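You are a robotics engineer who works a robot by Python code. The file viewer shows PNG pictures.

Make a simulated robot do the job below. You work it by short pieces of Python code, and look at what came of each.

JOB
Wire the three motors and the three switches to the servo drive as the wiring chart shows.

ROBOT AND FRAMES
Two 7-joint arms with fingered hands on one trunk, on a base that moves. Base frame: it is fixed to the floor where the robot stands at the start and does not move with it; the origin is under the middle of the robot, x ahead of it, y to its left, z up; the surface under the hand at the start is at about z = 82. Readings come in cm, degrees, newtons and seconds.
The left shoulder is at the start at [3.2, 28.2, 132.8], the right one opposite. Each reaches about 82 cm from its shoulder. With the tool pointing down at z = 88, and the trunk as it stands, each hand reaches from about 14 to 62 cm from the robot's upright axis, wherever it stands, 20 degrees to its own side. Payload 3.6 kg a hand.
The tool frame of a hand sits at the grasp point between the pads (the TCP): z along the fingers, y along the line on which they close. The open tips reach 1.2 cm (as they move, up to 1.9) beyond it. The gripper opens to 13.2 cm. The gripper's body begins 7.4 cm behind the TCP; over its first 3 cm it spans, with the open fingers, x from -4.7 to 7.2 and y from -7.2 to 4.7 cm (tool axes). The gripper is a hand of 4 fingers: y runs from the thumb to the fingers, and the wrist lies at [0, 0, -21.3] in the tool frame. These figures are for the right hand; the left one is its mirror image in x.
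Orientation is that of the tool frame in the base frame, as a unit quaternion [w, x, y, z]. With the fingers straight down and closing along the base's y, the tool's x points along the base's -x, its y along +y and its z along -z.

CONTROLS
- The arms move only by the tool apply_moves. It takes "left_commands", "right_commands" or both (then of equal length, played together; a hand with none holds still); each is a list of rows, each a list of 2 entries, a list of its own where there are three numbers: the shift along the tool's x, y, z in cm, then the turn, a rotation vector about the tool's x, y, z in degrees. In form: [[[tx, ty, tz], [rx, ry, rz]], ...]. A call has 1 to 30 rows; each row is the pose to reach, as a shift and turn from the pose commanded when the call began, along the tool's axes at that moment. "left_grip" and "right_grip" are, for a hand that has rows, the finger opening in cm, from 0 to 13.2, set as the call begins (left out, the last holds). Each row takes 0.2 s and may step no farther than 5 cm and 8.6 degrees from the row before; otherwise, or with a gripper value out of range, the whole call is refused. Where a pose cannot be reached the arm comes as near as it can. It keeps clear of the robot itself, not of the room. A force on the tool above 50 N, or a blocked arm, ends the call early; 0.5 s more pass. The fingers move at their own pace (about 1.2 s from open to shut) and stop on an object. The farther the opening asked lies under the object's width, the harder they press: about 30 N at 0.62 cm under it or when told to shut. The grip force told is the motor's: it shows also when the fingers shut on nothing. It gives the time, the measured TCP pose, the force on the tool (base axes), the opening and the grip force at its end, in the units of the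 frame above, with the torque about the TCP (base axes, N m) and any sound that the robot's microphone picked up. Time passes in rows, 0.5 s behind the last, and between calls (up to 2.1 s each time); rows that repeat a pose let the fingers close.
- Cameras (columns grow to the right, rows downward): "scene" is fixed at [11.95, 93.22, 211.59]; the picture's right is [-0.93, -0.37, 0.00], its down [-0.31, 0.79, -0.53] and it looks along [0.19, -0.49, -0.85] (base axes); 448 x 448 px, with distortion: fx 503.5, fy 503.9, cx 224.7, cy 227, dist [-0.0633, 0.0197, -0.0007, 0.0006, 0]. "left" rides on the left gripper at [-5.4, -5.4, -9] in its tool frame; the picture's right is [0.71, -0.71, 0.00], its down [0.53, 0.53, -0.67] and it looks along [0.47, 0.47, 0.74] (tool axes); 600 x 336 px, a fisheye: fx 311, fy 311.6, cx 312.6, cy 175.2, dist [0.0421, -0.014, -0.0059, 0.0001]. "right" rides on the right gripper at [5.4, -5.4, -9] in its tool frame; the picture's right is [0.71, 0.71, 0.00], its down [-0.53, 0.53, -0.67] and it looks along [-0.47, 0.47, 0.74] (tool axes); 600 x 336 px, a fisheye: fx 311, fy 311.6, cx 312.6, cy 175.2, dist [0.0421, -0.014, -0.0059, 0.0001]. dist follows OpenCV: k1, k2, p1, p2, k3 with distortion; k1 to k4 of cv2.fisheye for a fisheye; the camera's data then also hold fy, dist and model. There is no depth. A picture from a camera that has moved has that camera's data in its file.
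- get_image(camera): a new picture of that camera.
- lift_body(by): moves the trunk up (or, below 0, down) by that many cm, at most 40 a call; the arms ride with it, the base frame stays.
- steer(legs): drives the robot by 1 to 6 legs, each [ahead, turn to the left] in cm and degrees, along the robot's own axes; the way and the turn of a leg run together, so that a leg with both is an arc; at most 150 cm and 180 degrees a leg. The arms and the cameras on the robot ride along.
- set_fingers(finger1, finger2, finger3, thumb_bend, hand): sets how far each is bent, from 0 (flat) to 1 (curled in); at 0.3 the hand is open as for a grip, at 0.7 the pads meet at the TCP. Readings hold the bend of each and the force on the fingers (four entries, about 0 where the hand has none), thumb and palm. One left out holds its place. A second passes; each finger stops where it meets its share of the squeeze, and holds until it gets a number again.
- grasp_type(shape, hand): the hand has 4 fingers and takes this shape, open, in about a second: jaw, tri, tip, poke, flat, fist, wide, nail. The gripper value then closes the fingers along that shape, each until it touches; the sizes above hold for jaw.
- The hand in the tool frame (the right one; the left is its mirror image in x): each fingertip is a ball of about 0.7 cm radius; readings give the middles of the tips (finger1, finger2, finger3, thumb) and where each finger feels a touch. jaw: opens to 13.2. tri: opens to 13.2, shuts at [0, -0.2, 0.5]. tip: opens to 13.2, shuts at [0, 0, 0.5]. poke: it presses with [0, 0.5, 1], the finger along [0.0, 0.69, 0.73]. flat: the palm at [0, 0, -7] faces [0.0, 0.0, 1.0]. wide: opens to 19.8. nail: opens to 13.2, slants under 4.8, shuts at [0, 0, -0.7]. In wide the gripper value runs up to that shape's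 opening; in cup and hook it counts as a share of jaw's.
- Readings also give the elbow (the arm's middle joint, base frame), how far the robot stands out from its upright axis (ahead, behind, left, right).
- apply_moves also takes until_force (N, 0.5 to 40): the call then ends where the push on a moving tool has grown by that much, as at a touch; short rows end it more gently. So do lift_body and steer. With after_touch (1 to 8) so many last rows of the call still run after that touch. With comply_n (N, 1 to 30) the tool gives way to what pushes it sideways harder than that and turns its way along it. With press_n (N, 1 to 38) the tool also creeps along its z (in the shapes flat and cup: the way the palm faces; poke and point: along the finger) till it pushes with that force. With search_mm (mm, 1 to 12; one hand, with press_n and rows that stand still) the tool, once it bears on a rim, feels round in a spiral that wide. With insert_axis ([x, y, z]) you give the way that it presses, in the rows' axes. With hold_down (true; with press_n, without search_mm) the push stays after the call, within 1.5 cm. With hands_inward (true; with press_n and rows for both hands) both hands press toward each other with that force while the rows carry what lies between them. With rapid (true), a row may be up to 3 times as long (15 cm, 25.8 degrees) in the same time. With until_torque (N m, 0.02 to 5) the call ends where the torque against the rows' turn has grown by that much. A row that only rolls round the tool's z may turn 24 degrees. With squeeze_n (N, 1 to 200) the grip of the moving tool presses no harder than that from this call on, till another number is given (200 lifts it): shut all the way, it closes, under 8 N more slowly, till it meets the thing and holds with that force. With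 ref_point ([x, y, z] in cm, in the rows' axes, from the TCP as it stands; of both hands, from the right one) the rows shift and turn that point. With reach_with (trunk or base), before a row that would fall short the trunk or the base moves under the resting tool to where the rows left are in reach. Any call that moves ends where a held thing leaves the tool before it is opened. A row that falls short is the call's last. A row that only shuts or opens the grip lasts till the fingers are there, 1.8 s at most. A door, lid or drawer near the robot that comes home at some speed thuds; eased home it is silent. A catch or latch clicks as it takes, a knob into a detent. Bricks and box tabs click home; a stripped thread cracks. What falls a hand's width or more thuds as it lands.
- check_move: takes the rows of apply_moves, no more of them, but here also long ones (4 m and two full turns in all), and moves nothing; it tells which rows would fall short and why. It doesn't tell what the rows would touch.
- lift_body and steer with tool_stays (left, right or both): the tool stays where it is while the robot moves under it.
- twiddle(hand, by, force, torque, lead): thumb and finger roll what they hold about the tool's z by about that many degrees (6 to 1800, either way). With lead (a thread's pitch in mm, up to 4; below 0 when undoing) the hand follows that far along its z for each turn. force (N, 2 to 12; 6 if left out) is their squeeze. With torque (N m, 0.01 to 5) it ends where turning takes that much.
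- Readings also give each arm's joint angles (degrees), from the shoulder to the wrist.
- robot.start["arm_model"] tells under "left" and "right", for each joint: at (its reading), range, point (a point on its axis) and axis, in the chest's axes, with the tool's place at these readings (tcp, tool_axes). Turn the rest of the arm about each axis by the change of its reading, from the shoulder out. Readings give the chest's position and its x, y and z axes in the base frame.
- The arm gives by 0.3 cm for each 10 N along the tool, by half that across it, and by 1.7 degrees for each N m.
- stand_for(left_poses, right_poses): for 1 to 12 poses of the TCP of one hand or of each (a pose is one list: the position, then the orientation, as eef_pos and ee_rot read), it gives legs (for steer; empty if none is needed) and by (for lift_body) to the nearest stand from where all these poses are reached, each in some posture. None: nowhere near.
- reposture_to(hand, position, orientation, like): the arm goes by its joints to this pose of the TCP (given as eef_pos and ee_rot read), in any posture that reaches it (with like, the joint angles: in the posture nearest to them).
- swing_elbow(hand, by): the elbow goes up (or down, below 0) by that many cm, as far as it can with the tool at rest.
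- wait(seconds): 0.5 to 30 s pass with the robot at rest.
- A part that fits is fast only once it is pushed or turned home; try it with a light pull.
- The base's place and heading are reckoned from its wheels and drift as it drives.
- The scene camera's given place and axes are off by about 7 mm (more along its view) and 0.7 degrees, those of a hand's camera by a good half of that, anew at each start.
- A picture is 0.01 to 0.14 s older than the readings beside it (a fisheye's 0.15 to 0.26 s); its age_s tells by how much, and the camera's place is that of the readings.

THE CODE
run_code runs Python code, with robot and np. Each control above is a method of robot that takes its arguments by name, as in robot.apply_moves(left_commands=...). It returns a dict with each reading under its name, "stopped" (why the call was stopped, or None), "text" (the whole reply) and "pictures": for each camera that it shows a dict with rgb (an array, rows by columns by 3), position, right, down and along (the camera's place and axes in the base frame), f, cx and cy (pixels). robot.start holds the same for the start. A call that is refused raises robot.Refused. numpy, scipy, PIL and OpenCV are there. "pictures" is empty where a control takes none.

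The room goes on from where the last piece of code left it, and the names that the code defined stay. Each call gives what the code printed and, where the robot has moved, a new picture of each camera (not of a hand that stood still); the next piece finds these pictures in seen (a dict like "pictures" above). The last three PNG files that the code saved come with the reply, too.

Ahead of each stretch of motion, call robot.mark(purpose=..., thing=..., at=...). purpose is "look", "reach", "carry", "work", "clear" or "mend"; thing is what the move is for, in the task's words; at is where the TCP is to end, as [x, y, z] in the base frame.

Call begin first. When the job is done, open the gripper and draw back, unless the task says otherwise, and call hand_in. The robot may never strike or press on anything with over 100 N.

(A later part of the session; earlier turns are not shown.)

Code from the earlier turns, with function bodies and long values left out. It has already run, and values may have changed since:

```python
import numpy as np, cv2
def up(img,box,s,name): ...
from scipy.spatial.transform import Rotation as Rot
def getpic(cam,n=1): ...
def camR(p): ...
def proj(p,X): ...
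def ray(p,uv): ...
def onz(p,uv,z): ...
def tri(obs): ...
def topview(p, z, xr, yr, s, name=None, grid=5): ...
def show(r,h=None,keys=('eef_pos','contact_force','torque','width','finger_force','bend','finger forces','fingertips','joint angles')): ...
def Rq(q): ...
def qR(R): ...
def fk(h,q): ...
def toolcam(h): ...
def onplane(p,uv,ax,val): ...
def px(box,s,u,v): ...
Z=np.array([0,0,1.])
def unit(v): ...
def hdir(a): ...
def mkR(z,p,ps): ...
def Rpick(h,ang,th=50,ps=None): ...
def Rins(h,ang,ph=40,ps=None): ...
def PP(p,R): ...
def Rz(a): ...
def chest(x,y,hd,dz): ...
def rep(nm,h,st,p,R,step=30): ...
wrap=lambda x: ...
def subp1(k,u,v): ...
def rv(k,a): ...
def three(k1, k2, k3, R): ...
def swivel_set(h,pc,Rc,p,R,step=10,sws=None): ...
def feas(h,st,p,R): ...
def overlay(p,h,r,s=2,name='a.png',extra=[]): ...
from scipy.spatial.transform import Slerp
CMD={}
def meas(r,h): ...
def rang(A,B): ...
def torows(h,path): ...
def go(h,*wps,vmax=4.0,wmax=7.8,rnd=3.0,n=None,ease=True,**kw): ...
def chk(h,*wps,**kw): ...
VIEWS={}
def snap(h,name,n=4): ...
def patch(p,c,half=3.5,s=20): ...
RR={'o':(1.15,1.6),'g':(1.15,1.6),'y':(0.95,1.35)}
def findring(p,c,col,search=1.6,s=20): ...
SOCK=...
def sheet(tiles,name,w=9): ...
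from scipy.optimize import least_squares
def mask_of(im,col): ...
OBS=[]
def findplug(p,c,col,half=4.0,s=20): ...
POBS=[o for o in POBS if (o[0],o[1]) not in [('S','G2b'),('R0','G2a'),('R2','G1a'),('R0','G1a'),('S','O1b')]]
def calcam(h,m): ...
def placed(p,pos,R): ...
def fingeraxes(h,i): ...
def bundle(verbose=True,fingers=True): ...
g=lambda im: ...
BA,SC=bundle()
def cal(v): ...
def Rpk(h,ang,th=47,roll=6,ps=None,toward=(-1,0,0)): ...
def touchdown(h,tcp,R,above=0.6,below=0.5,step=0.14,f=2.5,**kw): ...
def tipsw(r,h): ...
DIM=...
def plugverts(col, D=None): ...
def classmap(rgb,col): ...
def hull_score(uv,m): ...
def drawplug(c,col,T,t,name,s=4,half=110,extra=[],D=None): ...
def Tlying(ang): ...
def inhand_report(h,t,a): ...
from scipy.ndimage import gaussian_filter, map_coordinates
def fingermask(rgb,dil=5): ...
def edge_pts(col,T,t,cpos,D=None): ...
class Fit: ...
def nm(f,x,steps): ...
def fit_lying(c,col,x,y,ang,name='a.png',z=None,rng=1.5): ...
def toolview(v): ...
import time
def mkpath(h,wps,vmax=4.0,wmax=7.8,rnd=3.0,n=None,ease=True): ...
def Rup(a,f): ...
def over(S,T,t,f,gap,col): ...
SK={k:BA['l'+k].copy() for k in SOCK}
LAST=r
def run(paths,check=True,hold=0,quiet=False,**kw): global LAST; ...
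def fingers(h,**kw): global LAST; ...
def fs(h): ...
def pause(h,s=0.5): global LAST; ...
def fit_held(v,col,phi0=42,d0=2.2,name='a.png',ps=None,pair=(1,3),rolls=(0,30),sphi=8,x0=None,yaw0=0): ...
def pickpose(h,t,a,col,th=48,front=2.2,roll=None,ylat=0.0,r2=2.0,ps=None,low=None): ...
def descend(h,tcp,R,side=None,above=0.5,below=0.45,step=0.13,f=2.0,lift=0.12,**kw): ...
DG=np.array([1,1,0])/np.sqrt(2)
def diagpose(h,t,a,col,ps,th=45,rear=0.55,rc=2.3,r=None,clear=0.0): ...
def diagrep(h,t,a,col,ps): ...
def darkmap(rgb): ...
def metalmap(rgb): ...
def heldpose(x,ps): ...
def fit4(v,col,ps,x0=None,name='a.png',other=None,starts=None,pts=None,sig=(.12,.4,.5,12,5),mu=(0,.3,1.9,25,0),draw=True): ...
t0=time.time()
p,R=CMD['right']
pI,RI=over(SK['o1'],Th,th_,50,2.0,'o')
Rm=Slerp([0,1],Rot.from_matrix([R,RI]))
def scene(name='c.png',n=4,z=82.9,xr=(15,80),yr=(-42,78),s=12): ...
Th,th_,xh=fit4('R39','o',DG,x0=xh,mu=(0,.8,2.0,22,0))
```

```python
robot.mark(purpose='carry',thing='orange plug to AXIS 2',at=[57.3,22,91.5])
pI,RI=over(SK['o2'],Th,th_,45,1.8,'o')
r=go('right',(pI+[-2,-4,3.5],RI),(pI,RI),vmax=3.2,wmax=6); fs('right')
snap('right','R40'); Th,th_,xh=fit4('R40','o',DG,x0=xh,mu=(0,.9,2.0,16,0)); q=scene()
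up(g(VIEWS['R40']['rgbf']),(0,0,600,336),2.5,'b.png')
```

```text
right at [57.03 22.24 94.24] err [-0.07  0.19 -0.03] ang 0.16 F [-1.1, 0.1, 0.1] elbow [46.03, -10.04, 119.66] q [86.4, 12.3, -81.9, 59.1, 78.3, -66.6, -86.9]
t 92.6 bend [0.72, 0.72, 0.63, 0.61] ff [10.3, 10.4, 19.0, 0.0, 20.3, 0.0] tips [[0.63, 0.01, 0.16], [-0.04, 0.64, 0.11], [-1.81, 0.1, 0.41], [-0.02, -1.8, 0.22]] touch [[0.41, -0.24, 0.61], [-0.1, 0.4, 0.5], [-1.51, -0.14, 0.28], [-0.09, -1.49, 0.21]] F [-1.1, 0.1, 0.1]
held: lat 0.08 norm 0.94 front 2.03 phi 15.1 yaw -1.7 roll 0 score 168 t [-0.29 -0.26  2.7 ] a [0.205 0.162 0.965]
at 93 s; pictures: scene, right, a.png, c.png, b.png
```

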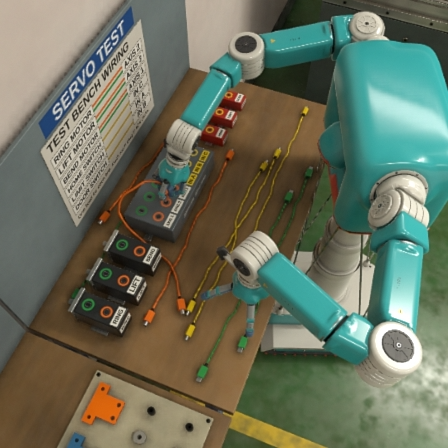

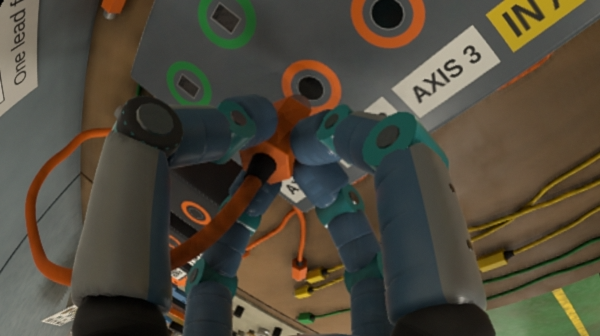

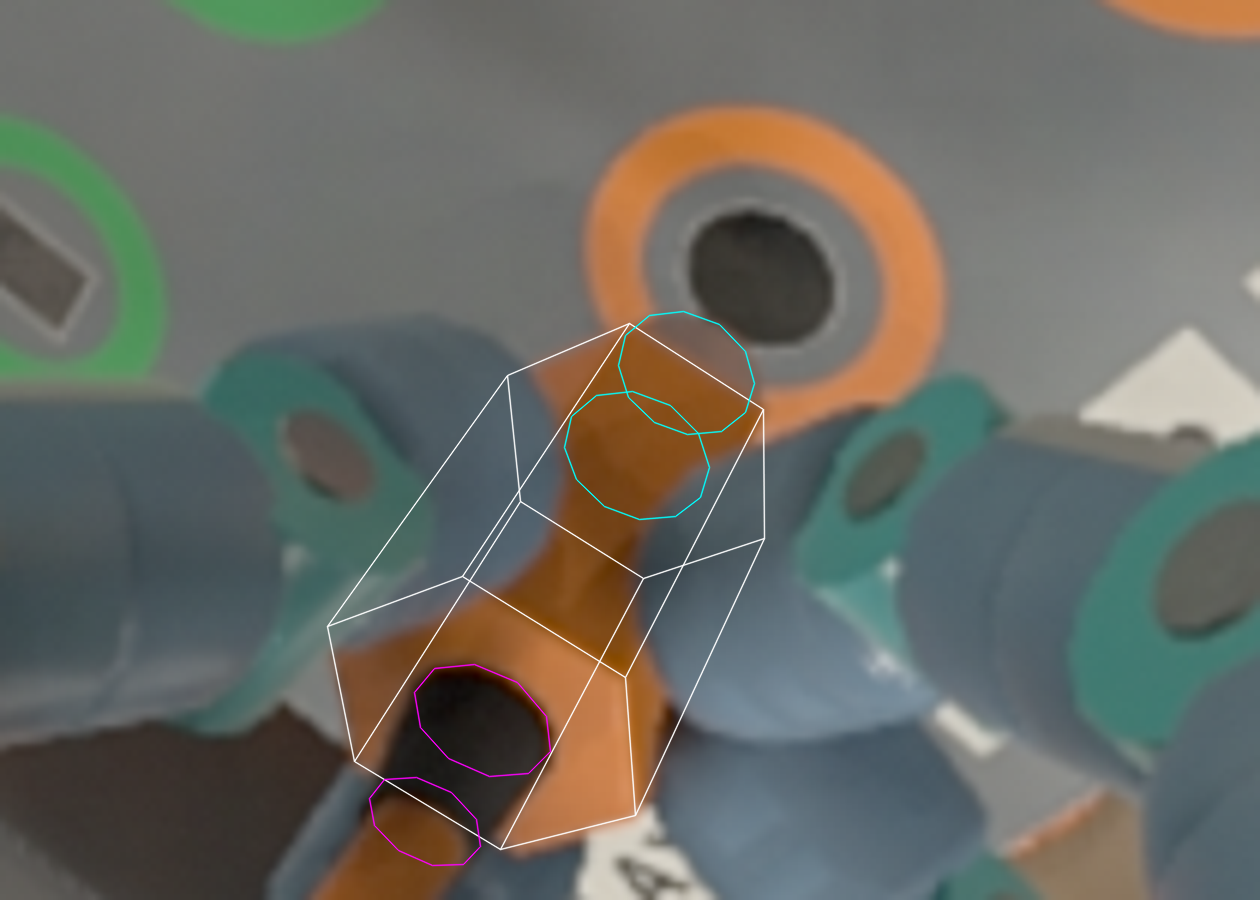

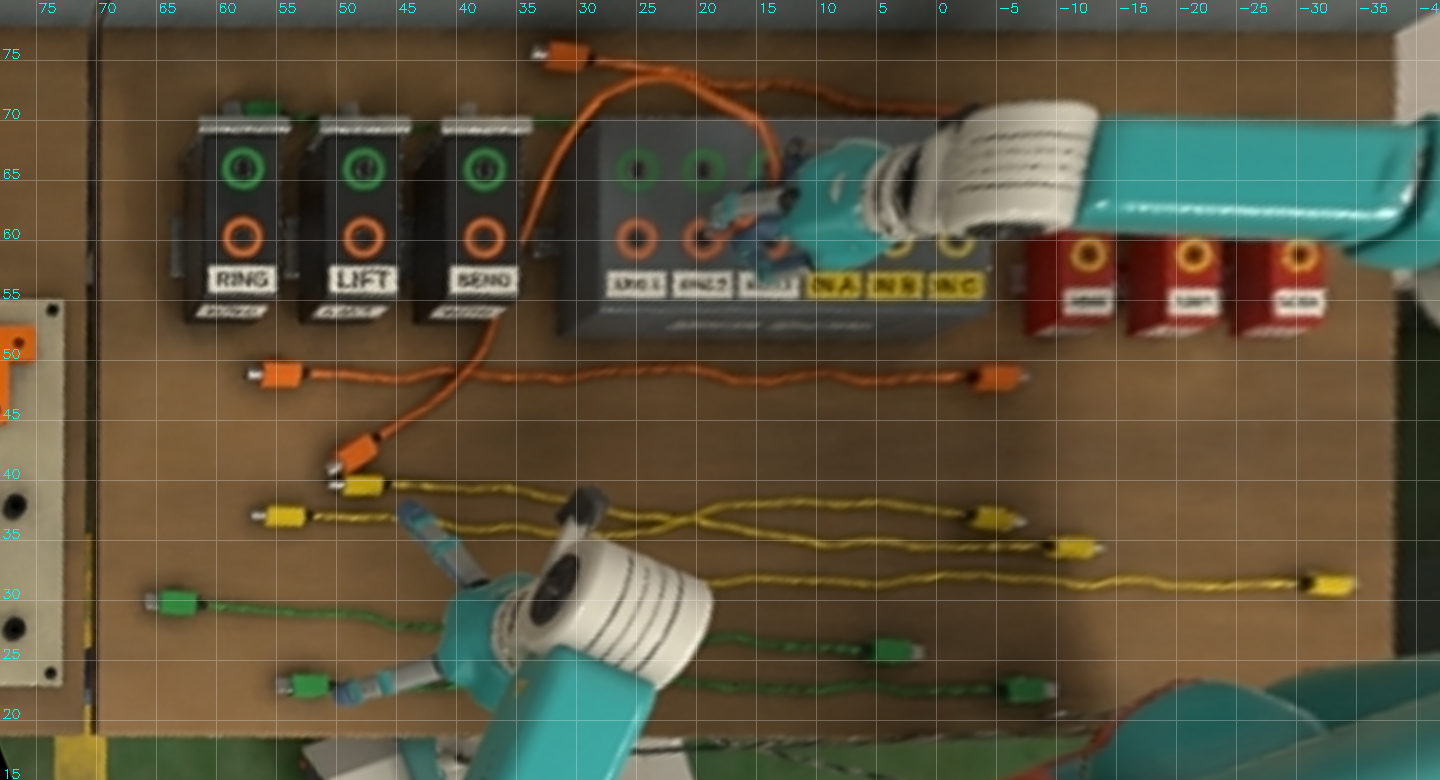

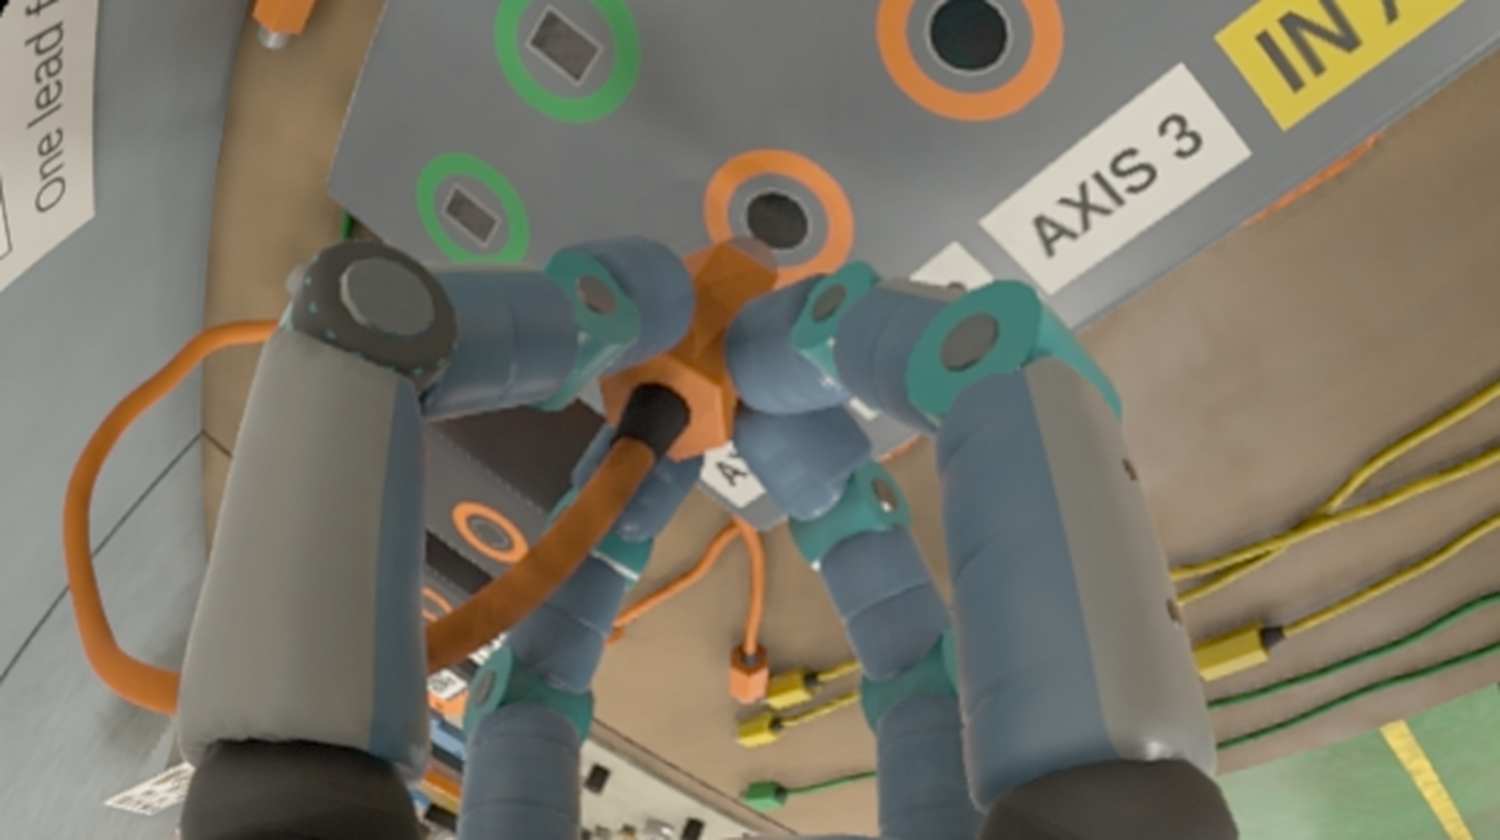

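```python
def ringfit(c,C,col,tiles=None,lab=''):
    s=30; im,X,Y=patch(c,C,3.0,s); f=im.astype(float)+8; R_,G_,B_=f[...,0],f[...,1],f[...,2]
    m={'o':(R_-G_)*np.clip((G_-B_+5)/15,0,1),'g':(G_-np.maximum(R_,B_)),'y':(G_-B_)}[col]; m=gaussian_filter(m,1.0)
    r0,r1=RR[col]; gy,gx=np.gradient(m); k=im.shape[0]//2; an=np.radians(np.arange(0,360,4)); ca,sa=np.cos(an),np.sin(an)
    fm=gaussian_filter(fingermask(im,7).astype(float),2)*0
    def rad(cx,cy,r):
        co=[cy+r*sa,cx+r*ca]; return map_coordinates(gx,co,order=1)*ca+map_coordinates(gy,co,order=1)*sa
    best=max(((np.sum(np.sqrt(np.maximum(-rad(cx,cy,r1*s*q),0)*np.maximum(rad(cx,cy,r0*s*q),0))),cx,cy,q) for cx in np.arange(k-36,k+37,2.) for cy in np.arange(k-36,k+37,2.) for q in (.95,1,1.05)))
    _,cx,cy,q=best; ro,ri=r1*s*q,r0*s*q
    for it in range(3):
        dr=np.arange(-5,5.01,.25); Go=np.array([-rad(cx,cy,ro+d) for d in dr]); Gi=np.array([rad(cx,cy,ri+d) for d in dr])
        so,si=Go.max(0),Gi.max(0); th=0.4*np.percentile(np.minimum(so,si),80); ok=(so>th)&(si>th)
        po=np.c_[cx+(ro+dr[Go.argmax(0)])*ca,cy+(ro+dr[Go.argmax(0)])*sa][ok]; pi_=np.c_[cx+(ri+dr[Gi.argmax(0)])*ca,cy+(ri+dr[Gi.argmax(0)])*sa][ok]
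        if ok.sum()<12: return None
        sol=least_squares(lambda v:np.r_[np.hypot(*(po-v[:2]).T)-v[2],np.hypot(*(pi_-v[:2]).T)-v[3]],[cx,cy,ro,ri],loss='cauchy',f_scale=0.6); cx,cy,ro,ri=sol.x
    inl=np.mean(np.abs(sol.fun)<1.2)*ok.mean()
    P=np.array([C[0]+3.0-cy/s,C[1]+3.0-cx/s,C[2]])
    if tiles is not None:
        im=np.ascontiguousarray(g(im.astype(float)).astype(np.uint8))
        for r_ in (ro,ri): cv2.circle(im,(int(cx*16),int(cy*16)),int(r_*16),(255,255,255),1,cv2.LINE_AA,4)
        cv2.putText(im,'%s %.2f'%(lab,inl),(2,12),0,0.45,(255,255,0),1); tiles.append(im)
    return P,ro/s,ri/s,inl
def rings(v,keys=None,name='b.png',minq=0.4):
    c=cal(v); tiles=[]; out={}
    for k in (keys or SK):
        u=proj(c,SK[k])
        if not(0<u[0]<600 and 0<u[1]<336) or np.linalg.norm(SK[k]-c['position'])>36: continue
        o=ringfit(c,SK[k],SOCK[k][1],tiles,k)
        if o and o[3]>minq: out[k]=o; print(k,'off',(o[0]-SK[k]).round(2),'r %.3f %.3f q %.2f'%o[1:])
    if tiles: sheet(tiles,name,min(7,len(tiles)))
    return out
print('R2'); rings('R2',name='a.png'); print('R39'); rings('R39',name='c.png'); print('R40'); o=rings('R40')
```

```text
R2
B off [0.11 0.03 0.  ] r 1.319 0.908 q 0.98
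A off [0.11 0.05 0.  ] r 1.327 0.903 q 0.96
o2 off [0.12 0.06 0.  ] r 1.541 0.994 q 0.63
R39
A off [0.07 0.29 0.  ] r 1.336 0.929 q 1.00
o3 off [0.08 0.39 0.  ] r 1.568 1.038 q 0.98
o2 off [0.1  0.48 0.  ] r 1.573 1.027 q 0.91
o1 off [0.1  0.64 0.  ] r 1.582 1.026 q 0.74
g3 off [0.16 0.39 0.  ] r 1.656 1.137 q 0.65
g2 off [0.18 0.5  0.  ] r 1.658 1.127 q 0.83
g1 off [0.2  0.65 0.  ] r 1.661 1.110 q 0.77
R40
o3 off [-0.11  0.12  0.  ] r 1.578 1.072 q 0.64
o2 off [-0.09  0.27  0.  ] r 1.579 1.065 q 0.76
g2 off [0.06 0.29 0.  ] r 1.680 1.149 q 0.72
g1 off [0.08 0.49 0.  ] r 1.679 1.144 q 0.84
oB off [-0.06  0.98  0.  ] r 1.607 1.019 q 0.61
at 93 s; pictures: a.png, c.png, b.png
```

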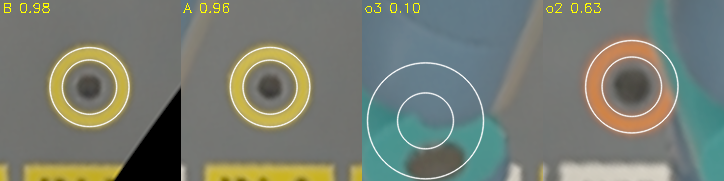

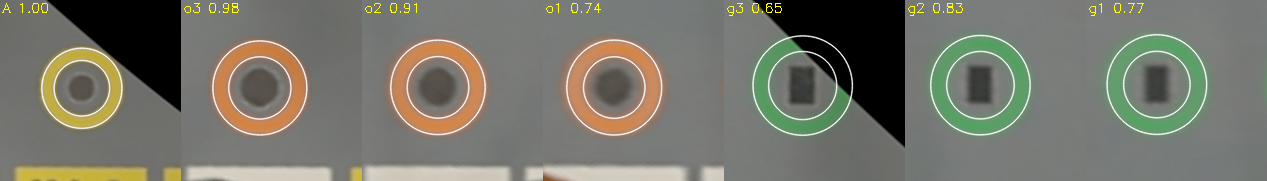

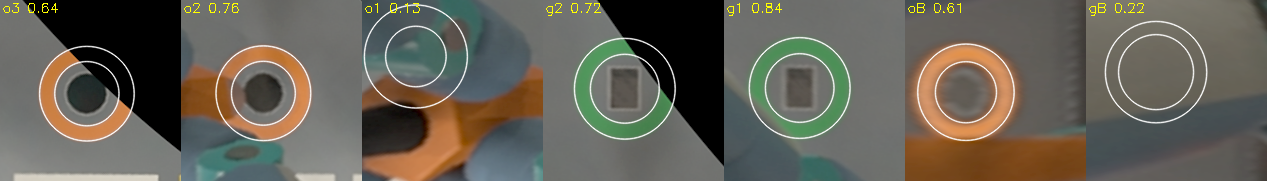

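```python
def addrings(v,minq=0.55,skip=()):
    c=cal(v)
    for k,o in rings(v,minq=minq).items():
        if k not in skip: OBS.append((v,k,proj(c,o[0]),0.4 if o[3]>0.7 else 0.8))
addrings('R39'); addrings('R40')
OBS=[o for o in OBS if o[0]!='R3']; POBS=[o for o in POBS if o[0] not in('R3','R4')]
for v in ('R22','R29'): addrings(v)
ZT=(81.95,0.15)
BA,SC=bundle(); SK={k:BA['l'+k].copy() for k in SOCK}
```

```text
A off [0.07 0.29 0.  ] r 1.336 0.929 q 1.00
o3 off [0.08 0.39 0.  ] r 1.568 1.038 q 0.98
o2 off [0.1  0.48 0.  ] r 1.573 1.027 q 0.91
o1 off [0.1  0.64 0.  ] r 1.582 1.026 q 0.74
g3 off [0.16 0.39 0.  ] r 1.656 1.137 q 0.65
g2 off [0.18 0.5  0.  ] r 1.658 1.127 q 0.83
g1 off [0.2  0.65 0.  ] r 1.661 1.110 q 0.77
o3 off [-0.11  0.12  0.  ] r 1.578 1.072 q 0.64
o2 off [-0.09  0.27  0.  ] r 1.579 1.065 q 0.76
g2 off [0.06 0.29 0.  ] r 1.680 1.149 q 0.72
g1 off [0.08 0.49 0.  ] r 1.679 1.144 q 0.84
oB off [-0.06  0.98  0.  ] r 1.607 1.019 q 0.61
HOME off [0.29 0.55 0.  ] r 1.349 0.906 q 0.81
LIMIT off [0.1  0.44 0.  ] r 1.351 0.902 q 1.00
HOME off [0.28 0.47 0.  ] r 1.348 0.904 q 0.94
LIMIT off [0.11 0.37 0.  ] r 1.347 0.909 q 1.00
cost 18.38588449500771 393
right [-0.09  0.87  0.3  -0.25  0.06 -0.25] [0.06 0.05 0.09 0.13 0.15 0.12]
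left [ 0.02  0.35 -0.35 -0.31  0.13  0.29] [0.07 0.07 0.1  0.27 0.21 0.18]
S [ 0.06 -0.36 -0.55  1.01  0.39 -0.14] 
fing [ 3.48 -7.52  4.29  2.88  1.79  0.61  0.68] [0.1  0.29 0.27 0.04 0.04 0.03 0.03]
st0 [-0.29 -0.07 -0.23  0.  ] 
vL0 [-0.04  0.05  0.03  0.03  0.02  0.01] 
vL2 [ 0.03  0.01 -0.    0.   -0.01 -0.  ] 
vR0 [ 0.02 -0.06  0.03 -0.   -0.03 -0.03] 
vR2 [-0.03 -0.02  0.05 -0.02  0.    0.04] 
vR22 [ 0.   -0.01 -0.02 -0.    0.   -0.  ] 
vR29 [-0.    0.01  0.03  0.   -0.    0.  ] 
vR39 [ 0.    0.02 -0.05 -0.03  0.   -0.01] 
vR40 [ 0.01  0.   -0.17 -0.02  0.01  0.  ] 
lA [57.77 12.52 88.93] 
lB [57.75  7.71 88.93] 
lC [57.75  2.89 88.93] 
lDOOR [ 57.63 -27.21  85.99] 
lHOME [ 57.67 -10.06  85.99] [0.14 0.09 0.25]
lLIMIT [ 57.64 -18.56  85.99] 
lg1 [63.28 28.12 88.93] 
lg2 [63.25 22.88 88.93] 
lg3 [63.23 17.63 88.93] 
lgB [63.33 40.23 88.9 ] 
lgL [63.42 49.82 88.89] 
lgR [63.45 59.42 88.9 ] 
lo1 [57.83 28.13 88.93] [0.09 0.13 0.14]
lo2 [57.81 22.91 88.93] 
lo3 [57.79 17.66 88.93] 
loB [57.91 40.29 88.9 ] [0.12 0.18 0.15]
loL [57.96 49.84 88.9 ] 
loR [57.99 59.44 88.9 ] 
fL00 [ 6.87 -1.25  5.85 -3.94] 
fL02 [ 6.86 -1.27  5.86 -3.96] 
fL20 [ 8.49 -2.44  6.68 -4.66] 
fL22 [-0.25 -2.8   2.58 -3.32] 
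fR00 [ 6.85 -1.25  5.85 -3.95] 
fR01 [ 6.8  -1.22  5.85 -3.94] 
fR02 [ 6.83 -1.23  5.86 -3.94] 
fR20 [ 4.37 -0.79  5.15 -3.56] 
fR21 [ 4.36 -0.79  5.14 -3.56] 
fR22 [-0.12 -2.78  2.71 -3.3 ] 
[]
at 93 s; pictures: b.png
```

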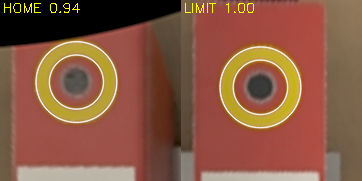

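```python
GROUPS=[['C','B','A','o1','o2','o3','g1','g2','g3','oB','gB','oL','gL','oR','gR'],['HOME','LIMIT','DOOR']]
ROUT={'o':1.555,'g':1.65,'y':1.325}
def locate(v,key,name='b.png',minq=0.45,skip=(),sxy=0.4):
    c=cal(v); grp=[k for k in SK if k not in skip]; o=rings(v,grp,name,minq)
    if not o: print('no rings'); return SK[key].copy()
    ks=list(o); uv=np.array([proj(c,o[k][0]) for k in ks]); W=np.array([o[k][3]/(0.4+0.08*np.linalg.norm(SK[k]-SK[key])) for k in ks])
    def res(d):
        e=(proj(c,np.array([SK[k] for k in ks])+d)-uv)*W[:,None]; H=c['position'][2]
        er=[(o[k][1]*(H-SK[k][2]-d[2])/(H-SK[k][2])-ROUT[SOCK[k][1]])/0.02*o[k][3] for k in ks]
        return np.r_[e.ravel(),er,d/[sxy,sxy,.18]]
    s=least_squares(res,np.zeros(3),loss='soft_l1'); print('shift',s.x.round(2),'cost %.1f'%s.cost); return SK[key]+s.x
def aim(h,v,key,T,t,f,gap,col,**kw):
    S=locate(v,key,**kw); pm,Rm=VIEWS[v]['pose']; off=CMD[h][0]-pm
    tip=pm+Rm@(t+T[:,2]*DIM[col]['pin']); aw=Rm@T[:,2]
    print('tip - socket',(tip-S).round(2),'tilt %.1f'%np.degrees(np.arccos(-aw[2])),(aw[:2]*57.3).round(1))
    p,R=over(S+off,T,t,f,gap,col); return p,R,S+off
Th,th_,xh=fit4('R40','o',DG,x0=xh,mu=(0,.9,2.0,16,0))
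pI,RI,Sx=aim('right','R40','o2',Th,th_,45,0.4,'o')
r=go('right',(pI,RI),vmax=1.0,hold=1); fs('right')
snap('right','R41'); Th,th_,xh=fit4('R41','o',DG,x0=xh,mu=(0,.9,2.0,16,0))
pI,RI,Sx=aim('right','R41','o2',Th,th_,45,0.3,'o')
```

```text
held: lat 0.13 norm 0.96 front 2.10 phi 15.2 yaw -1.7 roll 0 score 166 t [-0.31 -0.21  2.78] a [0.206 0.164 0.965]
o3 off [-0.03  0.03  0.  ] r 1.548 1.051 q 0.64
o2 off [-0.03  0.1   0.  ] r 1.551 1.047 q 0.76
g2 off [0.04 0.11 0.  ] r 1.646 1.125 q 0.72
g1 off [0.05 0.18 0.  ] r 1.643 1.120 q 0.86
oB off [-0.03  0.37  0.  ] r 1.576 1.001 q 0.64
shift [-0.01  0.04  0.09] cost 1.3
tip - socket [0.07 0.16 1.48] tilt 1.6 [1.2 1.1]
right at [57.09 21.9  93.07] err [ 0.   -0.12 -0.15] ang 0.24 F [0.2, -0.1, -1.3] elbow [45.79, -9.26, 119.15] q [85.7, 10.6, -81.9, 55.6, 79.2, -67.2, -89.2]
t 93.7 bend [0.72, 0.72, 0.63, 0.61] ff [9.7, 10.3, 19.7, 0.1, 20.2, 0.0] tips [[0.63, 0.01, 0.16], [-0.04, 0.64, 0.11], [-1.81, 0.1, 0.41], [-0.02, -1.8, 0.22]] touch [[0.44, -0.11, 0.48], [-0.1, 0.39, 0.52], [-1.43, -0.09, 0.35], [-0.12, -1.59, 0.29]] F [0.2, -0.1, -1.3]
held: lat 0.10 norm 0.94 front 2.06 phi 14.8 yaw -1.7 roll 1 score 160 t [-0.3  -0.24  2.73] a [0.201 0.16  0.966]
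o3 off [-0.09 -0.14  0.  ] r 1.542 1.050 q 0.76
o2 off [-0.09 -0.09  0.  ] r 1.547 1.046 q 0.50
g2 off [-0.04 -0.09  0.  ] r 1.634 1.121 q 0.94
g1 off [-0.05 -0.04  0.  ] r 1.638 1.116 q 0.50
oB off [-0.12  0.15  0.  ] r 1.614 0.980 q 0.48
shift [-0.08 -0.13  0.05] cost 1.9
tip - socket [ 0.15 -0.11  0.36] tilt 0.4 [0.4 0.2]
at 94 s; pictures: scene, right, a.png, b.png
```

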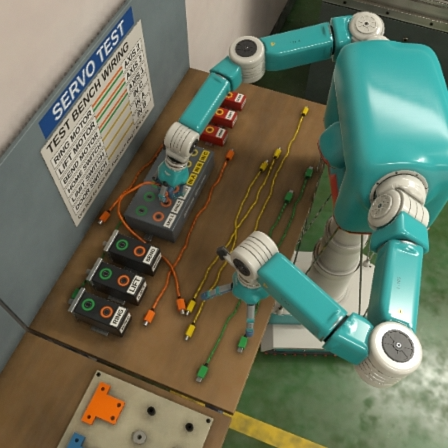

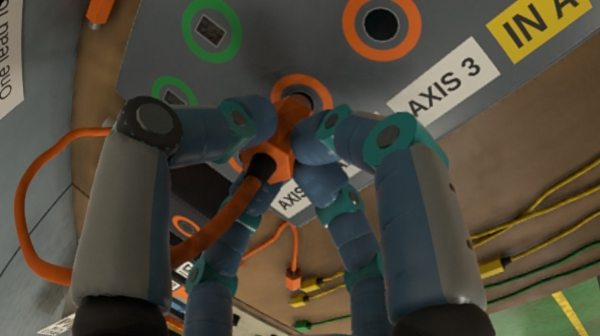

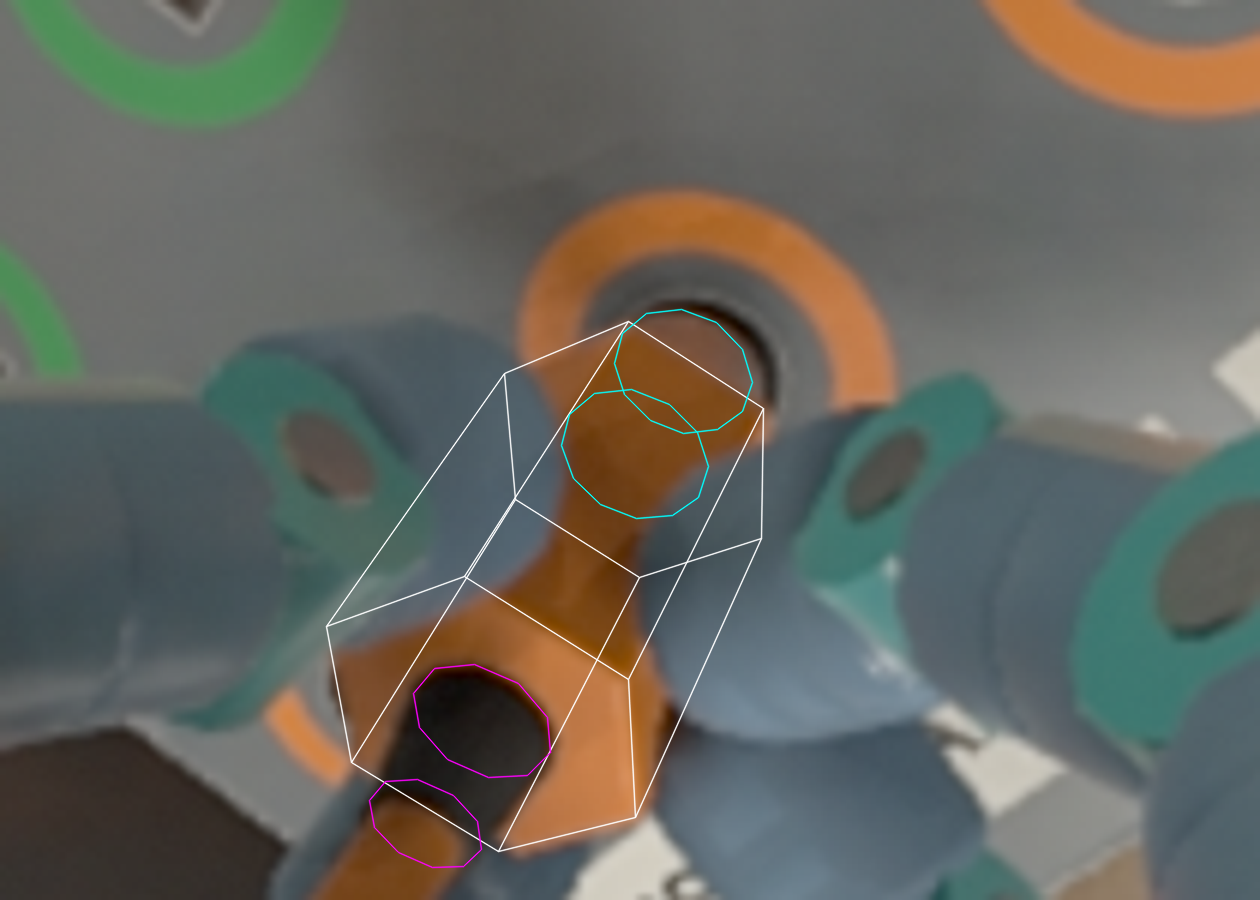

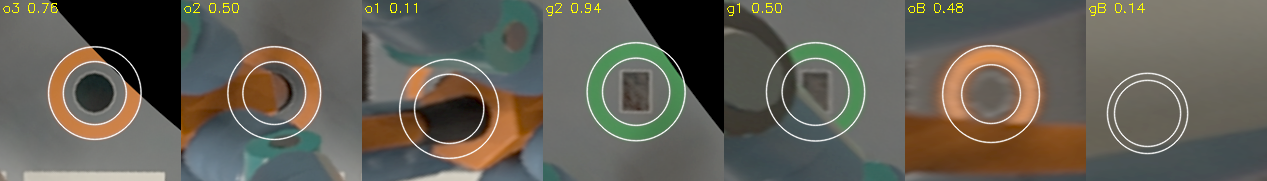

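```python
robot.mark(purpose='work',thing='orange plug into AXIS 2',at=[57.0,22.0,91.5])
def press(h,pI,RI,depth,f,step=0.15,**kw):
    path=[(pI,RI)]+[(pI-[0,0,d],RI) for d in np.arange(step,depth+1e-6,step)]
    return run({h:path},until_force=f,**kw)
p,R=CMD['right']; pI2=p+0.75*(pI-p)
r=press('right',pI2,RI,1.95,10); fs('right'); print(r['stopped']); print('sunk',pI2[2]-r['right_eef_pos'][2])
snap('right','R42'); Th2,th2,xh2=fit4('R42','o',DG,x0=xh,mu=(0,.9,2.0,16,0)); _=aim('right','R42','o2',Th2,th2,45,0.3,'o')
```

```text
right at [57.01 22.16 92.07] err [0.01 0.09 0.89] ang 0.22 F [0.1, -0.1, 3.7] elbow [45.57, -9.01, 118.59] q [84.7, 9.5, -81.8, 53.8, 79.0, -66.9, -90.2]
t 96.8 bend [0.71, 0.72, 0.63, 0.61] ff [10.6, 11.3, 20.2, 0.0, 21.7, 0.1] tips [[0.63, 0.01, 0.16], [-0.04, 0.64, 0.11], [-1.81, 0.1, 0.41], [-0.02, -1.8, 0.22]] touch [[0.33, -0.21, 0.58], [-0.19, 0.38, 0.59], [-1.49, -0.15, 0.27], [-0.03, -1.6, 0.31]] F [0.1, -0.1, 3.7]
stopped in row 13 (right hand): the force on the tool changed by as much as was asked; the commanded pose now lies on the row's line, as far along as the tool got
sunk 1.0620823827770351
held: lat 0.07 norm 0.90 front 2.03 phi 14.6 yaw -2.8 roll -1 score 157 t [-0.23 -0.27  2.69] a [0.212 0.143 0.967]
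o3 off [-0.06  0.03  0.  ] r 1.542 1.054 q 0.77
g2 off [-0.   0.1  0. ] r 1.642 1.127 q 1.00
shift [-0.04  0.04  0.05] cost 0.9
tip - socket [ 0.04 -0.13 -0.61] tilt 1.3 [ 1.  -0.9]
at 97 s; pictures: scene, right, a.png, b.png
```

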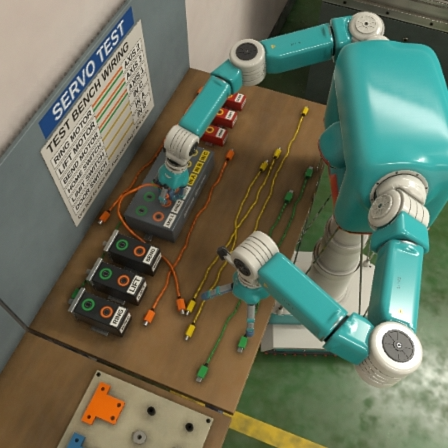

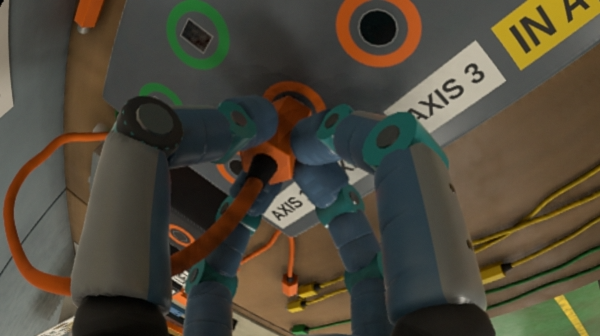

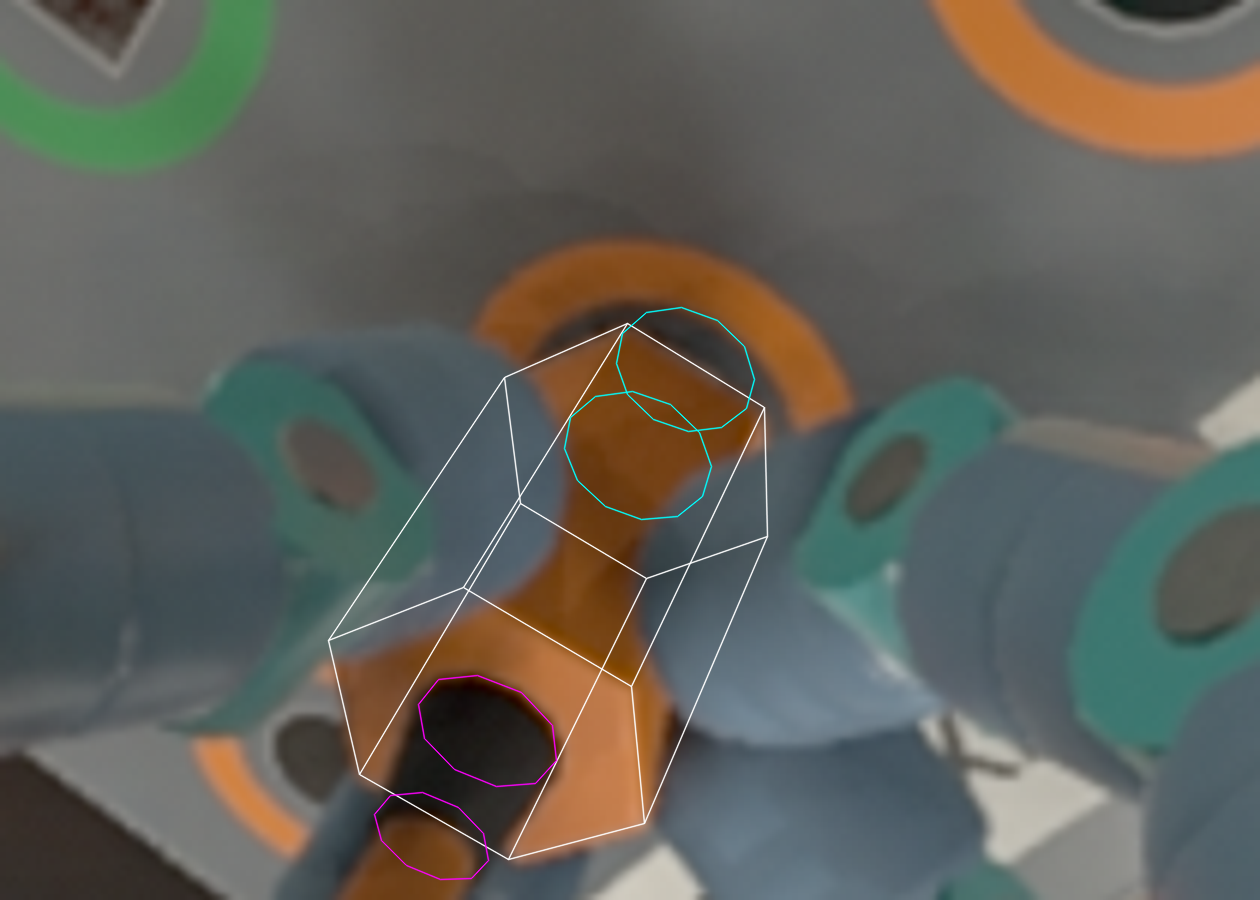

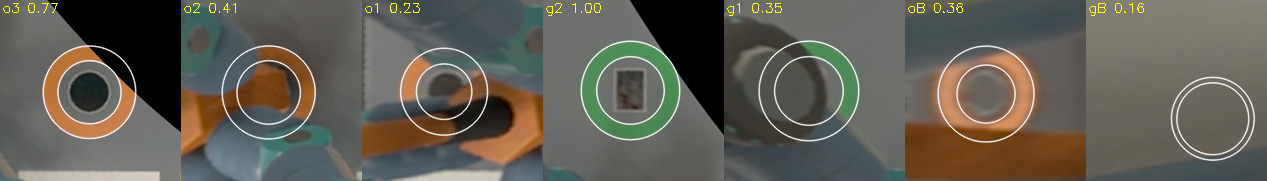

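```python
p,R=CMD['right']
r=press('right',p,R,2.1,20,step=0.15); fs('right'); print(r['text'][-400:]); print('sunk',p[2]-r['right_eef_pos'][2])
snap('right','R43'); Th2,th2,xh2=fit4('R43','o',DG,x0=xh,mu=(0,.9,2.0,16,0)); _=aim('right','R43','o2',Th2,th2,45,0.3,'o')
```

```text
right at [57.07 22.09 91.48] err [ 0.06 -0.07  1.51] ang 0.92 F [-0.8, -4.0, 6.5] elbow [45.63, -8.72, 118.38] q [84.0, 9.5, -81.9, 54.3, 77.6, -66.0, -89.3]
t 100.0 bend [0.72, 0.72, 0.64, 0.61] ff [13.9, 14.0, 20.8, 0.1, 20.1, 0.0] tips [[0.77, 0.0, 0.03], [-0.04, 0.64, 0.11], [-1.81, 0.1, 0.41], [-0.04, -1.85, 0.29]] touch [[0.39, -0.16, 0.63], [-0.26, 0.34, 0.59], [-1.41, -0.02, 0.25], [-0.13, -1.47, 0.26]] F [-0.8, -4.0, 6.5]
): [-49.1, 18.5]
robot x, y, heading: [5.88, -0.43, 20.2]
stands out: [60.8, 25.9, 65.3, 34.9]
chest position: [5.73, -0.44, 121.25]
chest axes: [[0.9398, 0.3416, -0.0116], [-0.3416, 0.9398, 0.0001], [0.0109, 0.0039, 0.9999]]
heard: snap
stopped in row 14 (right hand): the force on the tool changed by as much as was asked; the commanded pose now lies on the row's line, as far along as the tool got
sunk 0.5899999999999892
held: lat -0.02 norm 0.88 front 1.91 phi 16.2 yaw -4.1 roll 1 score 155 t [-0.11 -0.33  2.57] a [0.248 0.146 0.958]
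o3 off [ 0.01 -0.04  0.  ] r 1.532 1.047 q 0.82
g2 off [0.03 0.02 0.  ] r 1.637 1.122 q 1.00
shift [ 0.01 -0.02  0.01] cost 1.2
tip - socket [ 0.11 -0.29 -1.06] tilt 2.6 [ 1.1 -2.3]
at 100 s; pictures: scene, right, a.png, b.png
```

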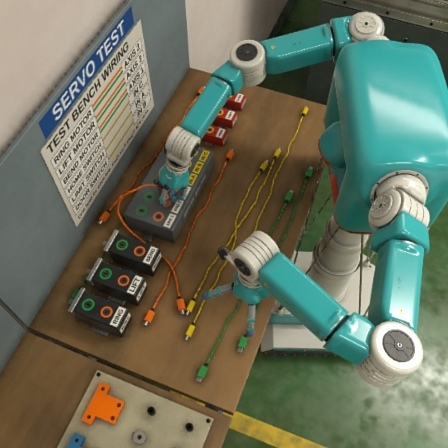

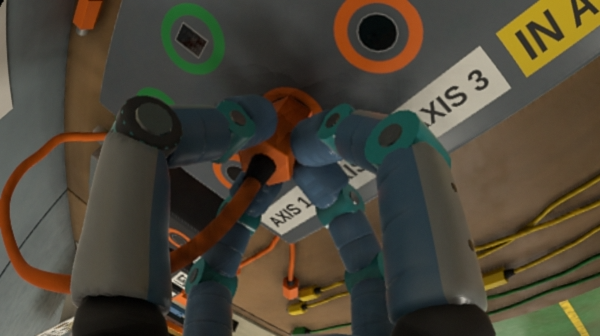

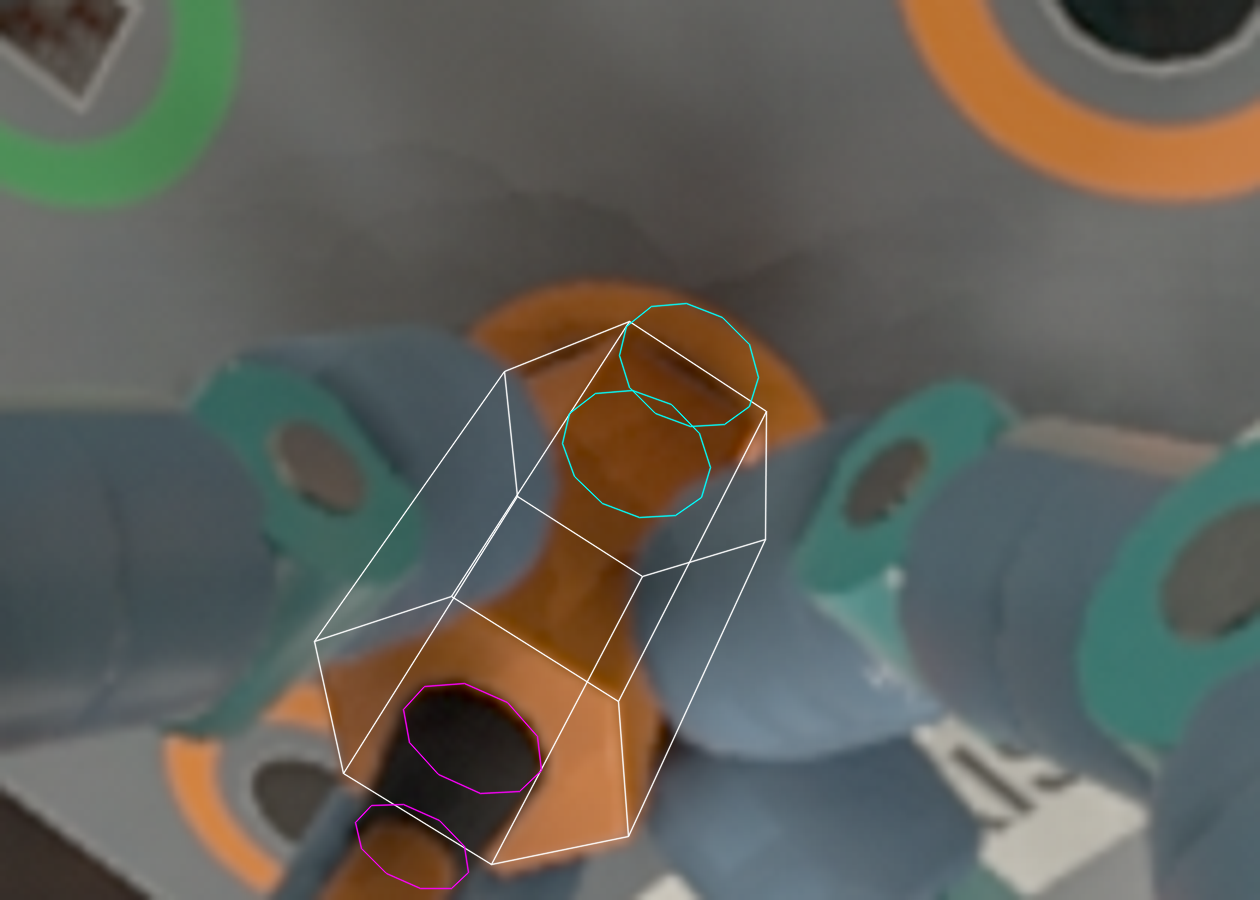

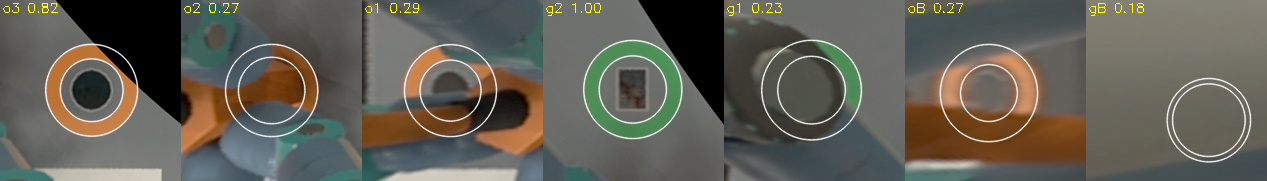

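```python
p,R=CMD['right']
r=run({'right':[(p+[0,0,d],R) for d in (0.2,0.4,0.55,0.55,0.55)]}); fs('right'); print(r.get('right_mean force'))
```

```text
right at [57.07 22.04 91.7 ] err [ 0.   -0.05 -0.33] ang 0.96 F [1.0, -1.8, -6.6] elbow [45.63, -8.72, 118.38] q [84.1, 9.5, -81.5, 54.1, 78.2, -66.7, -90.1]
t 101.2 bend [0.72, 0.72, 0.64, 0.61] ff [11.8, 11.7, 19.2, 0.1, 18.7, 0.0] tips [[0.77, 0.0, 0.03], [-0.04, 0.64, 0.11], [-1.81, 0.1, 0.41], [-0.04, -1.85, 0.29]] touch [[0.35, -0.19, 0.5], [-0.07, 0.36, 0.53], [-1.49, -0.2, 0.33], [-0.1, -1.53, 0.33]] F [1.0, -1.8, -6.6]
[1.96, -1.06, -5.15]
at 101 s; pictures: scene
```

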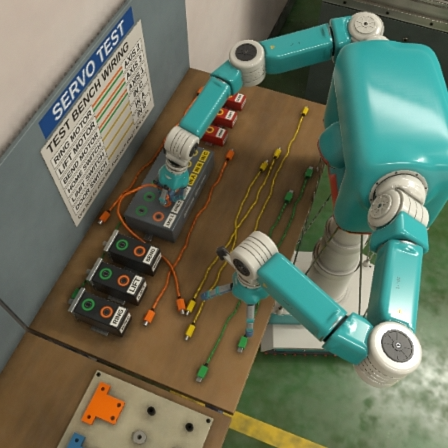

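```python
robot.mark(purpose='clear',thing='orange plug in AXIS 2',at=[47,8,100])
p,R=CMD['right']; fd=hdir(45)
path=[(p-[0,0,0.25],R)]*2; CMD0=CMD['right']
CMD['right']=path[-1]; path+=mkpath('right',[(p+[0,0,3.6]+fd*0.5,R),(p+[0,0,6.5]-fd*6,R),([47,8,100],R)],vmax=3); CMD['right']=CMD0
r=run({'right':path},right_grip=5.0); fs('right')
snap('right','R44'); q=scene()
```

```text
right at [ 47.1    7.99 100.1 ] err [ 0.1  -0.01  0.1 ] ang 0.98 F [1.0, 0.1, -0.8] elbow [50.37, -23.63, 124.51] q [86.3, 39.9, -79.1, 113.0, 76.0, -76.8, -61.0]
t 103.9 bend [0.55, 0.55, 0.55, 0.55] ff [0.0, 0.1, 0.0, 0.1, 0.1, 0.0] tips [[3.09, -0.01, 0.44], [-0.01, 3.18, 0.48], [-3.22, -0.04, 0.52], [0.0, -3.04, 0.5]] touch None F [1.0, 0.1, -0.8]
at 104 s; pictures: scene, right, c.png
```

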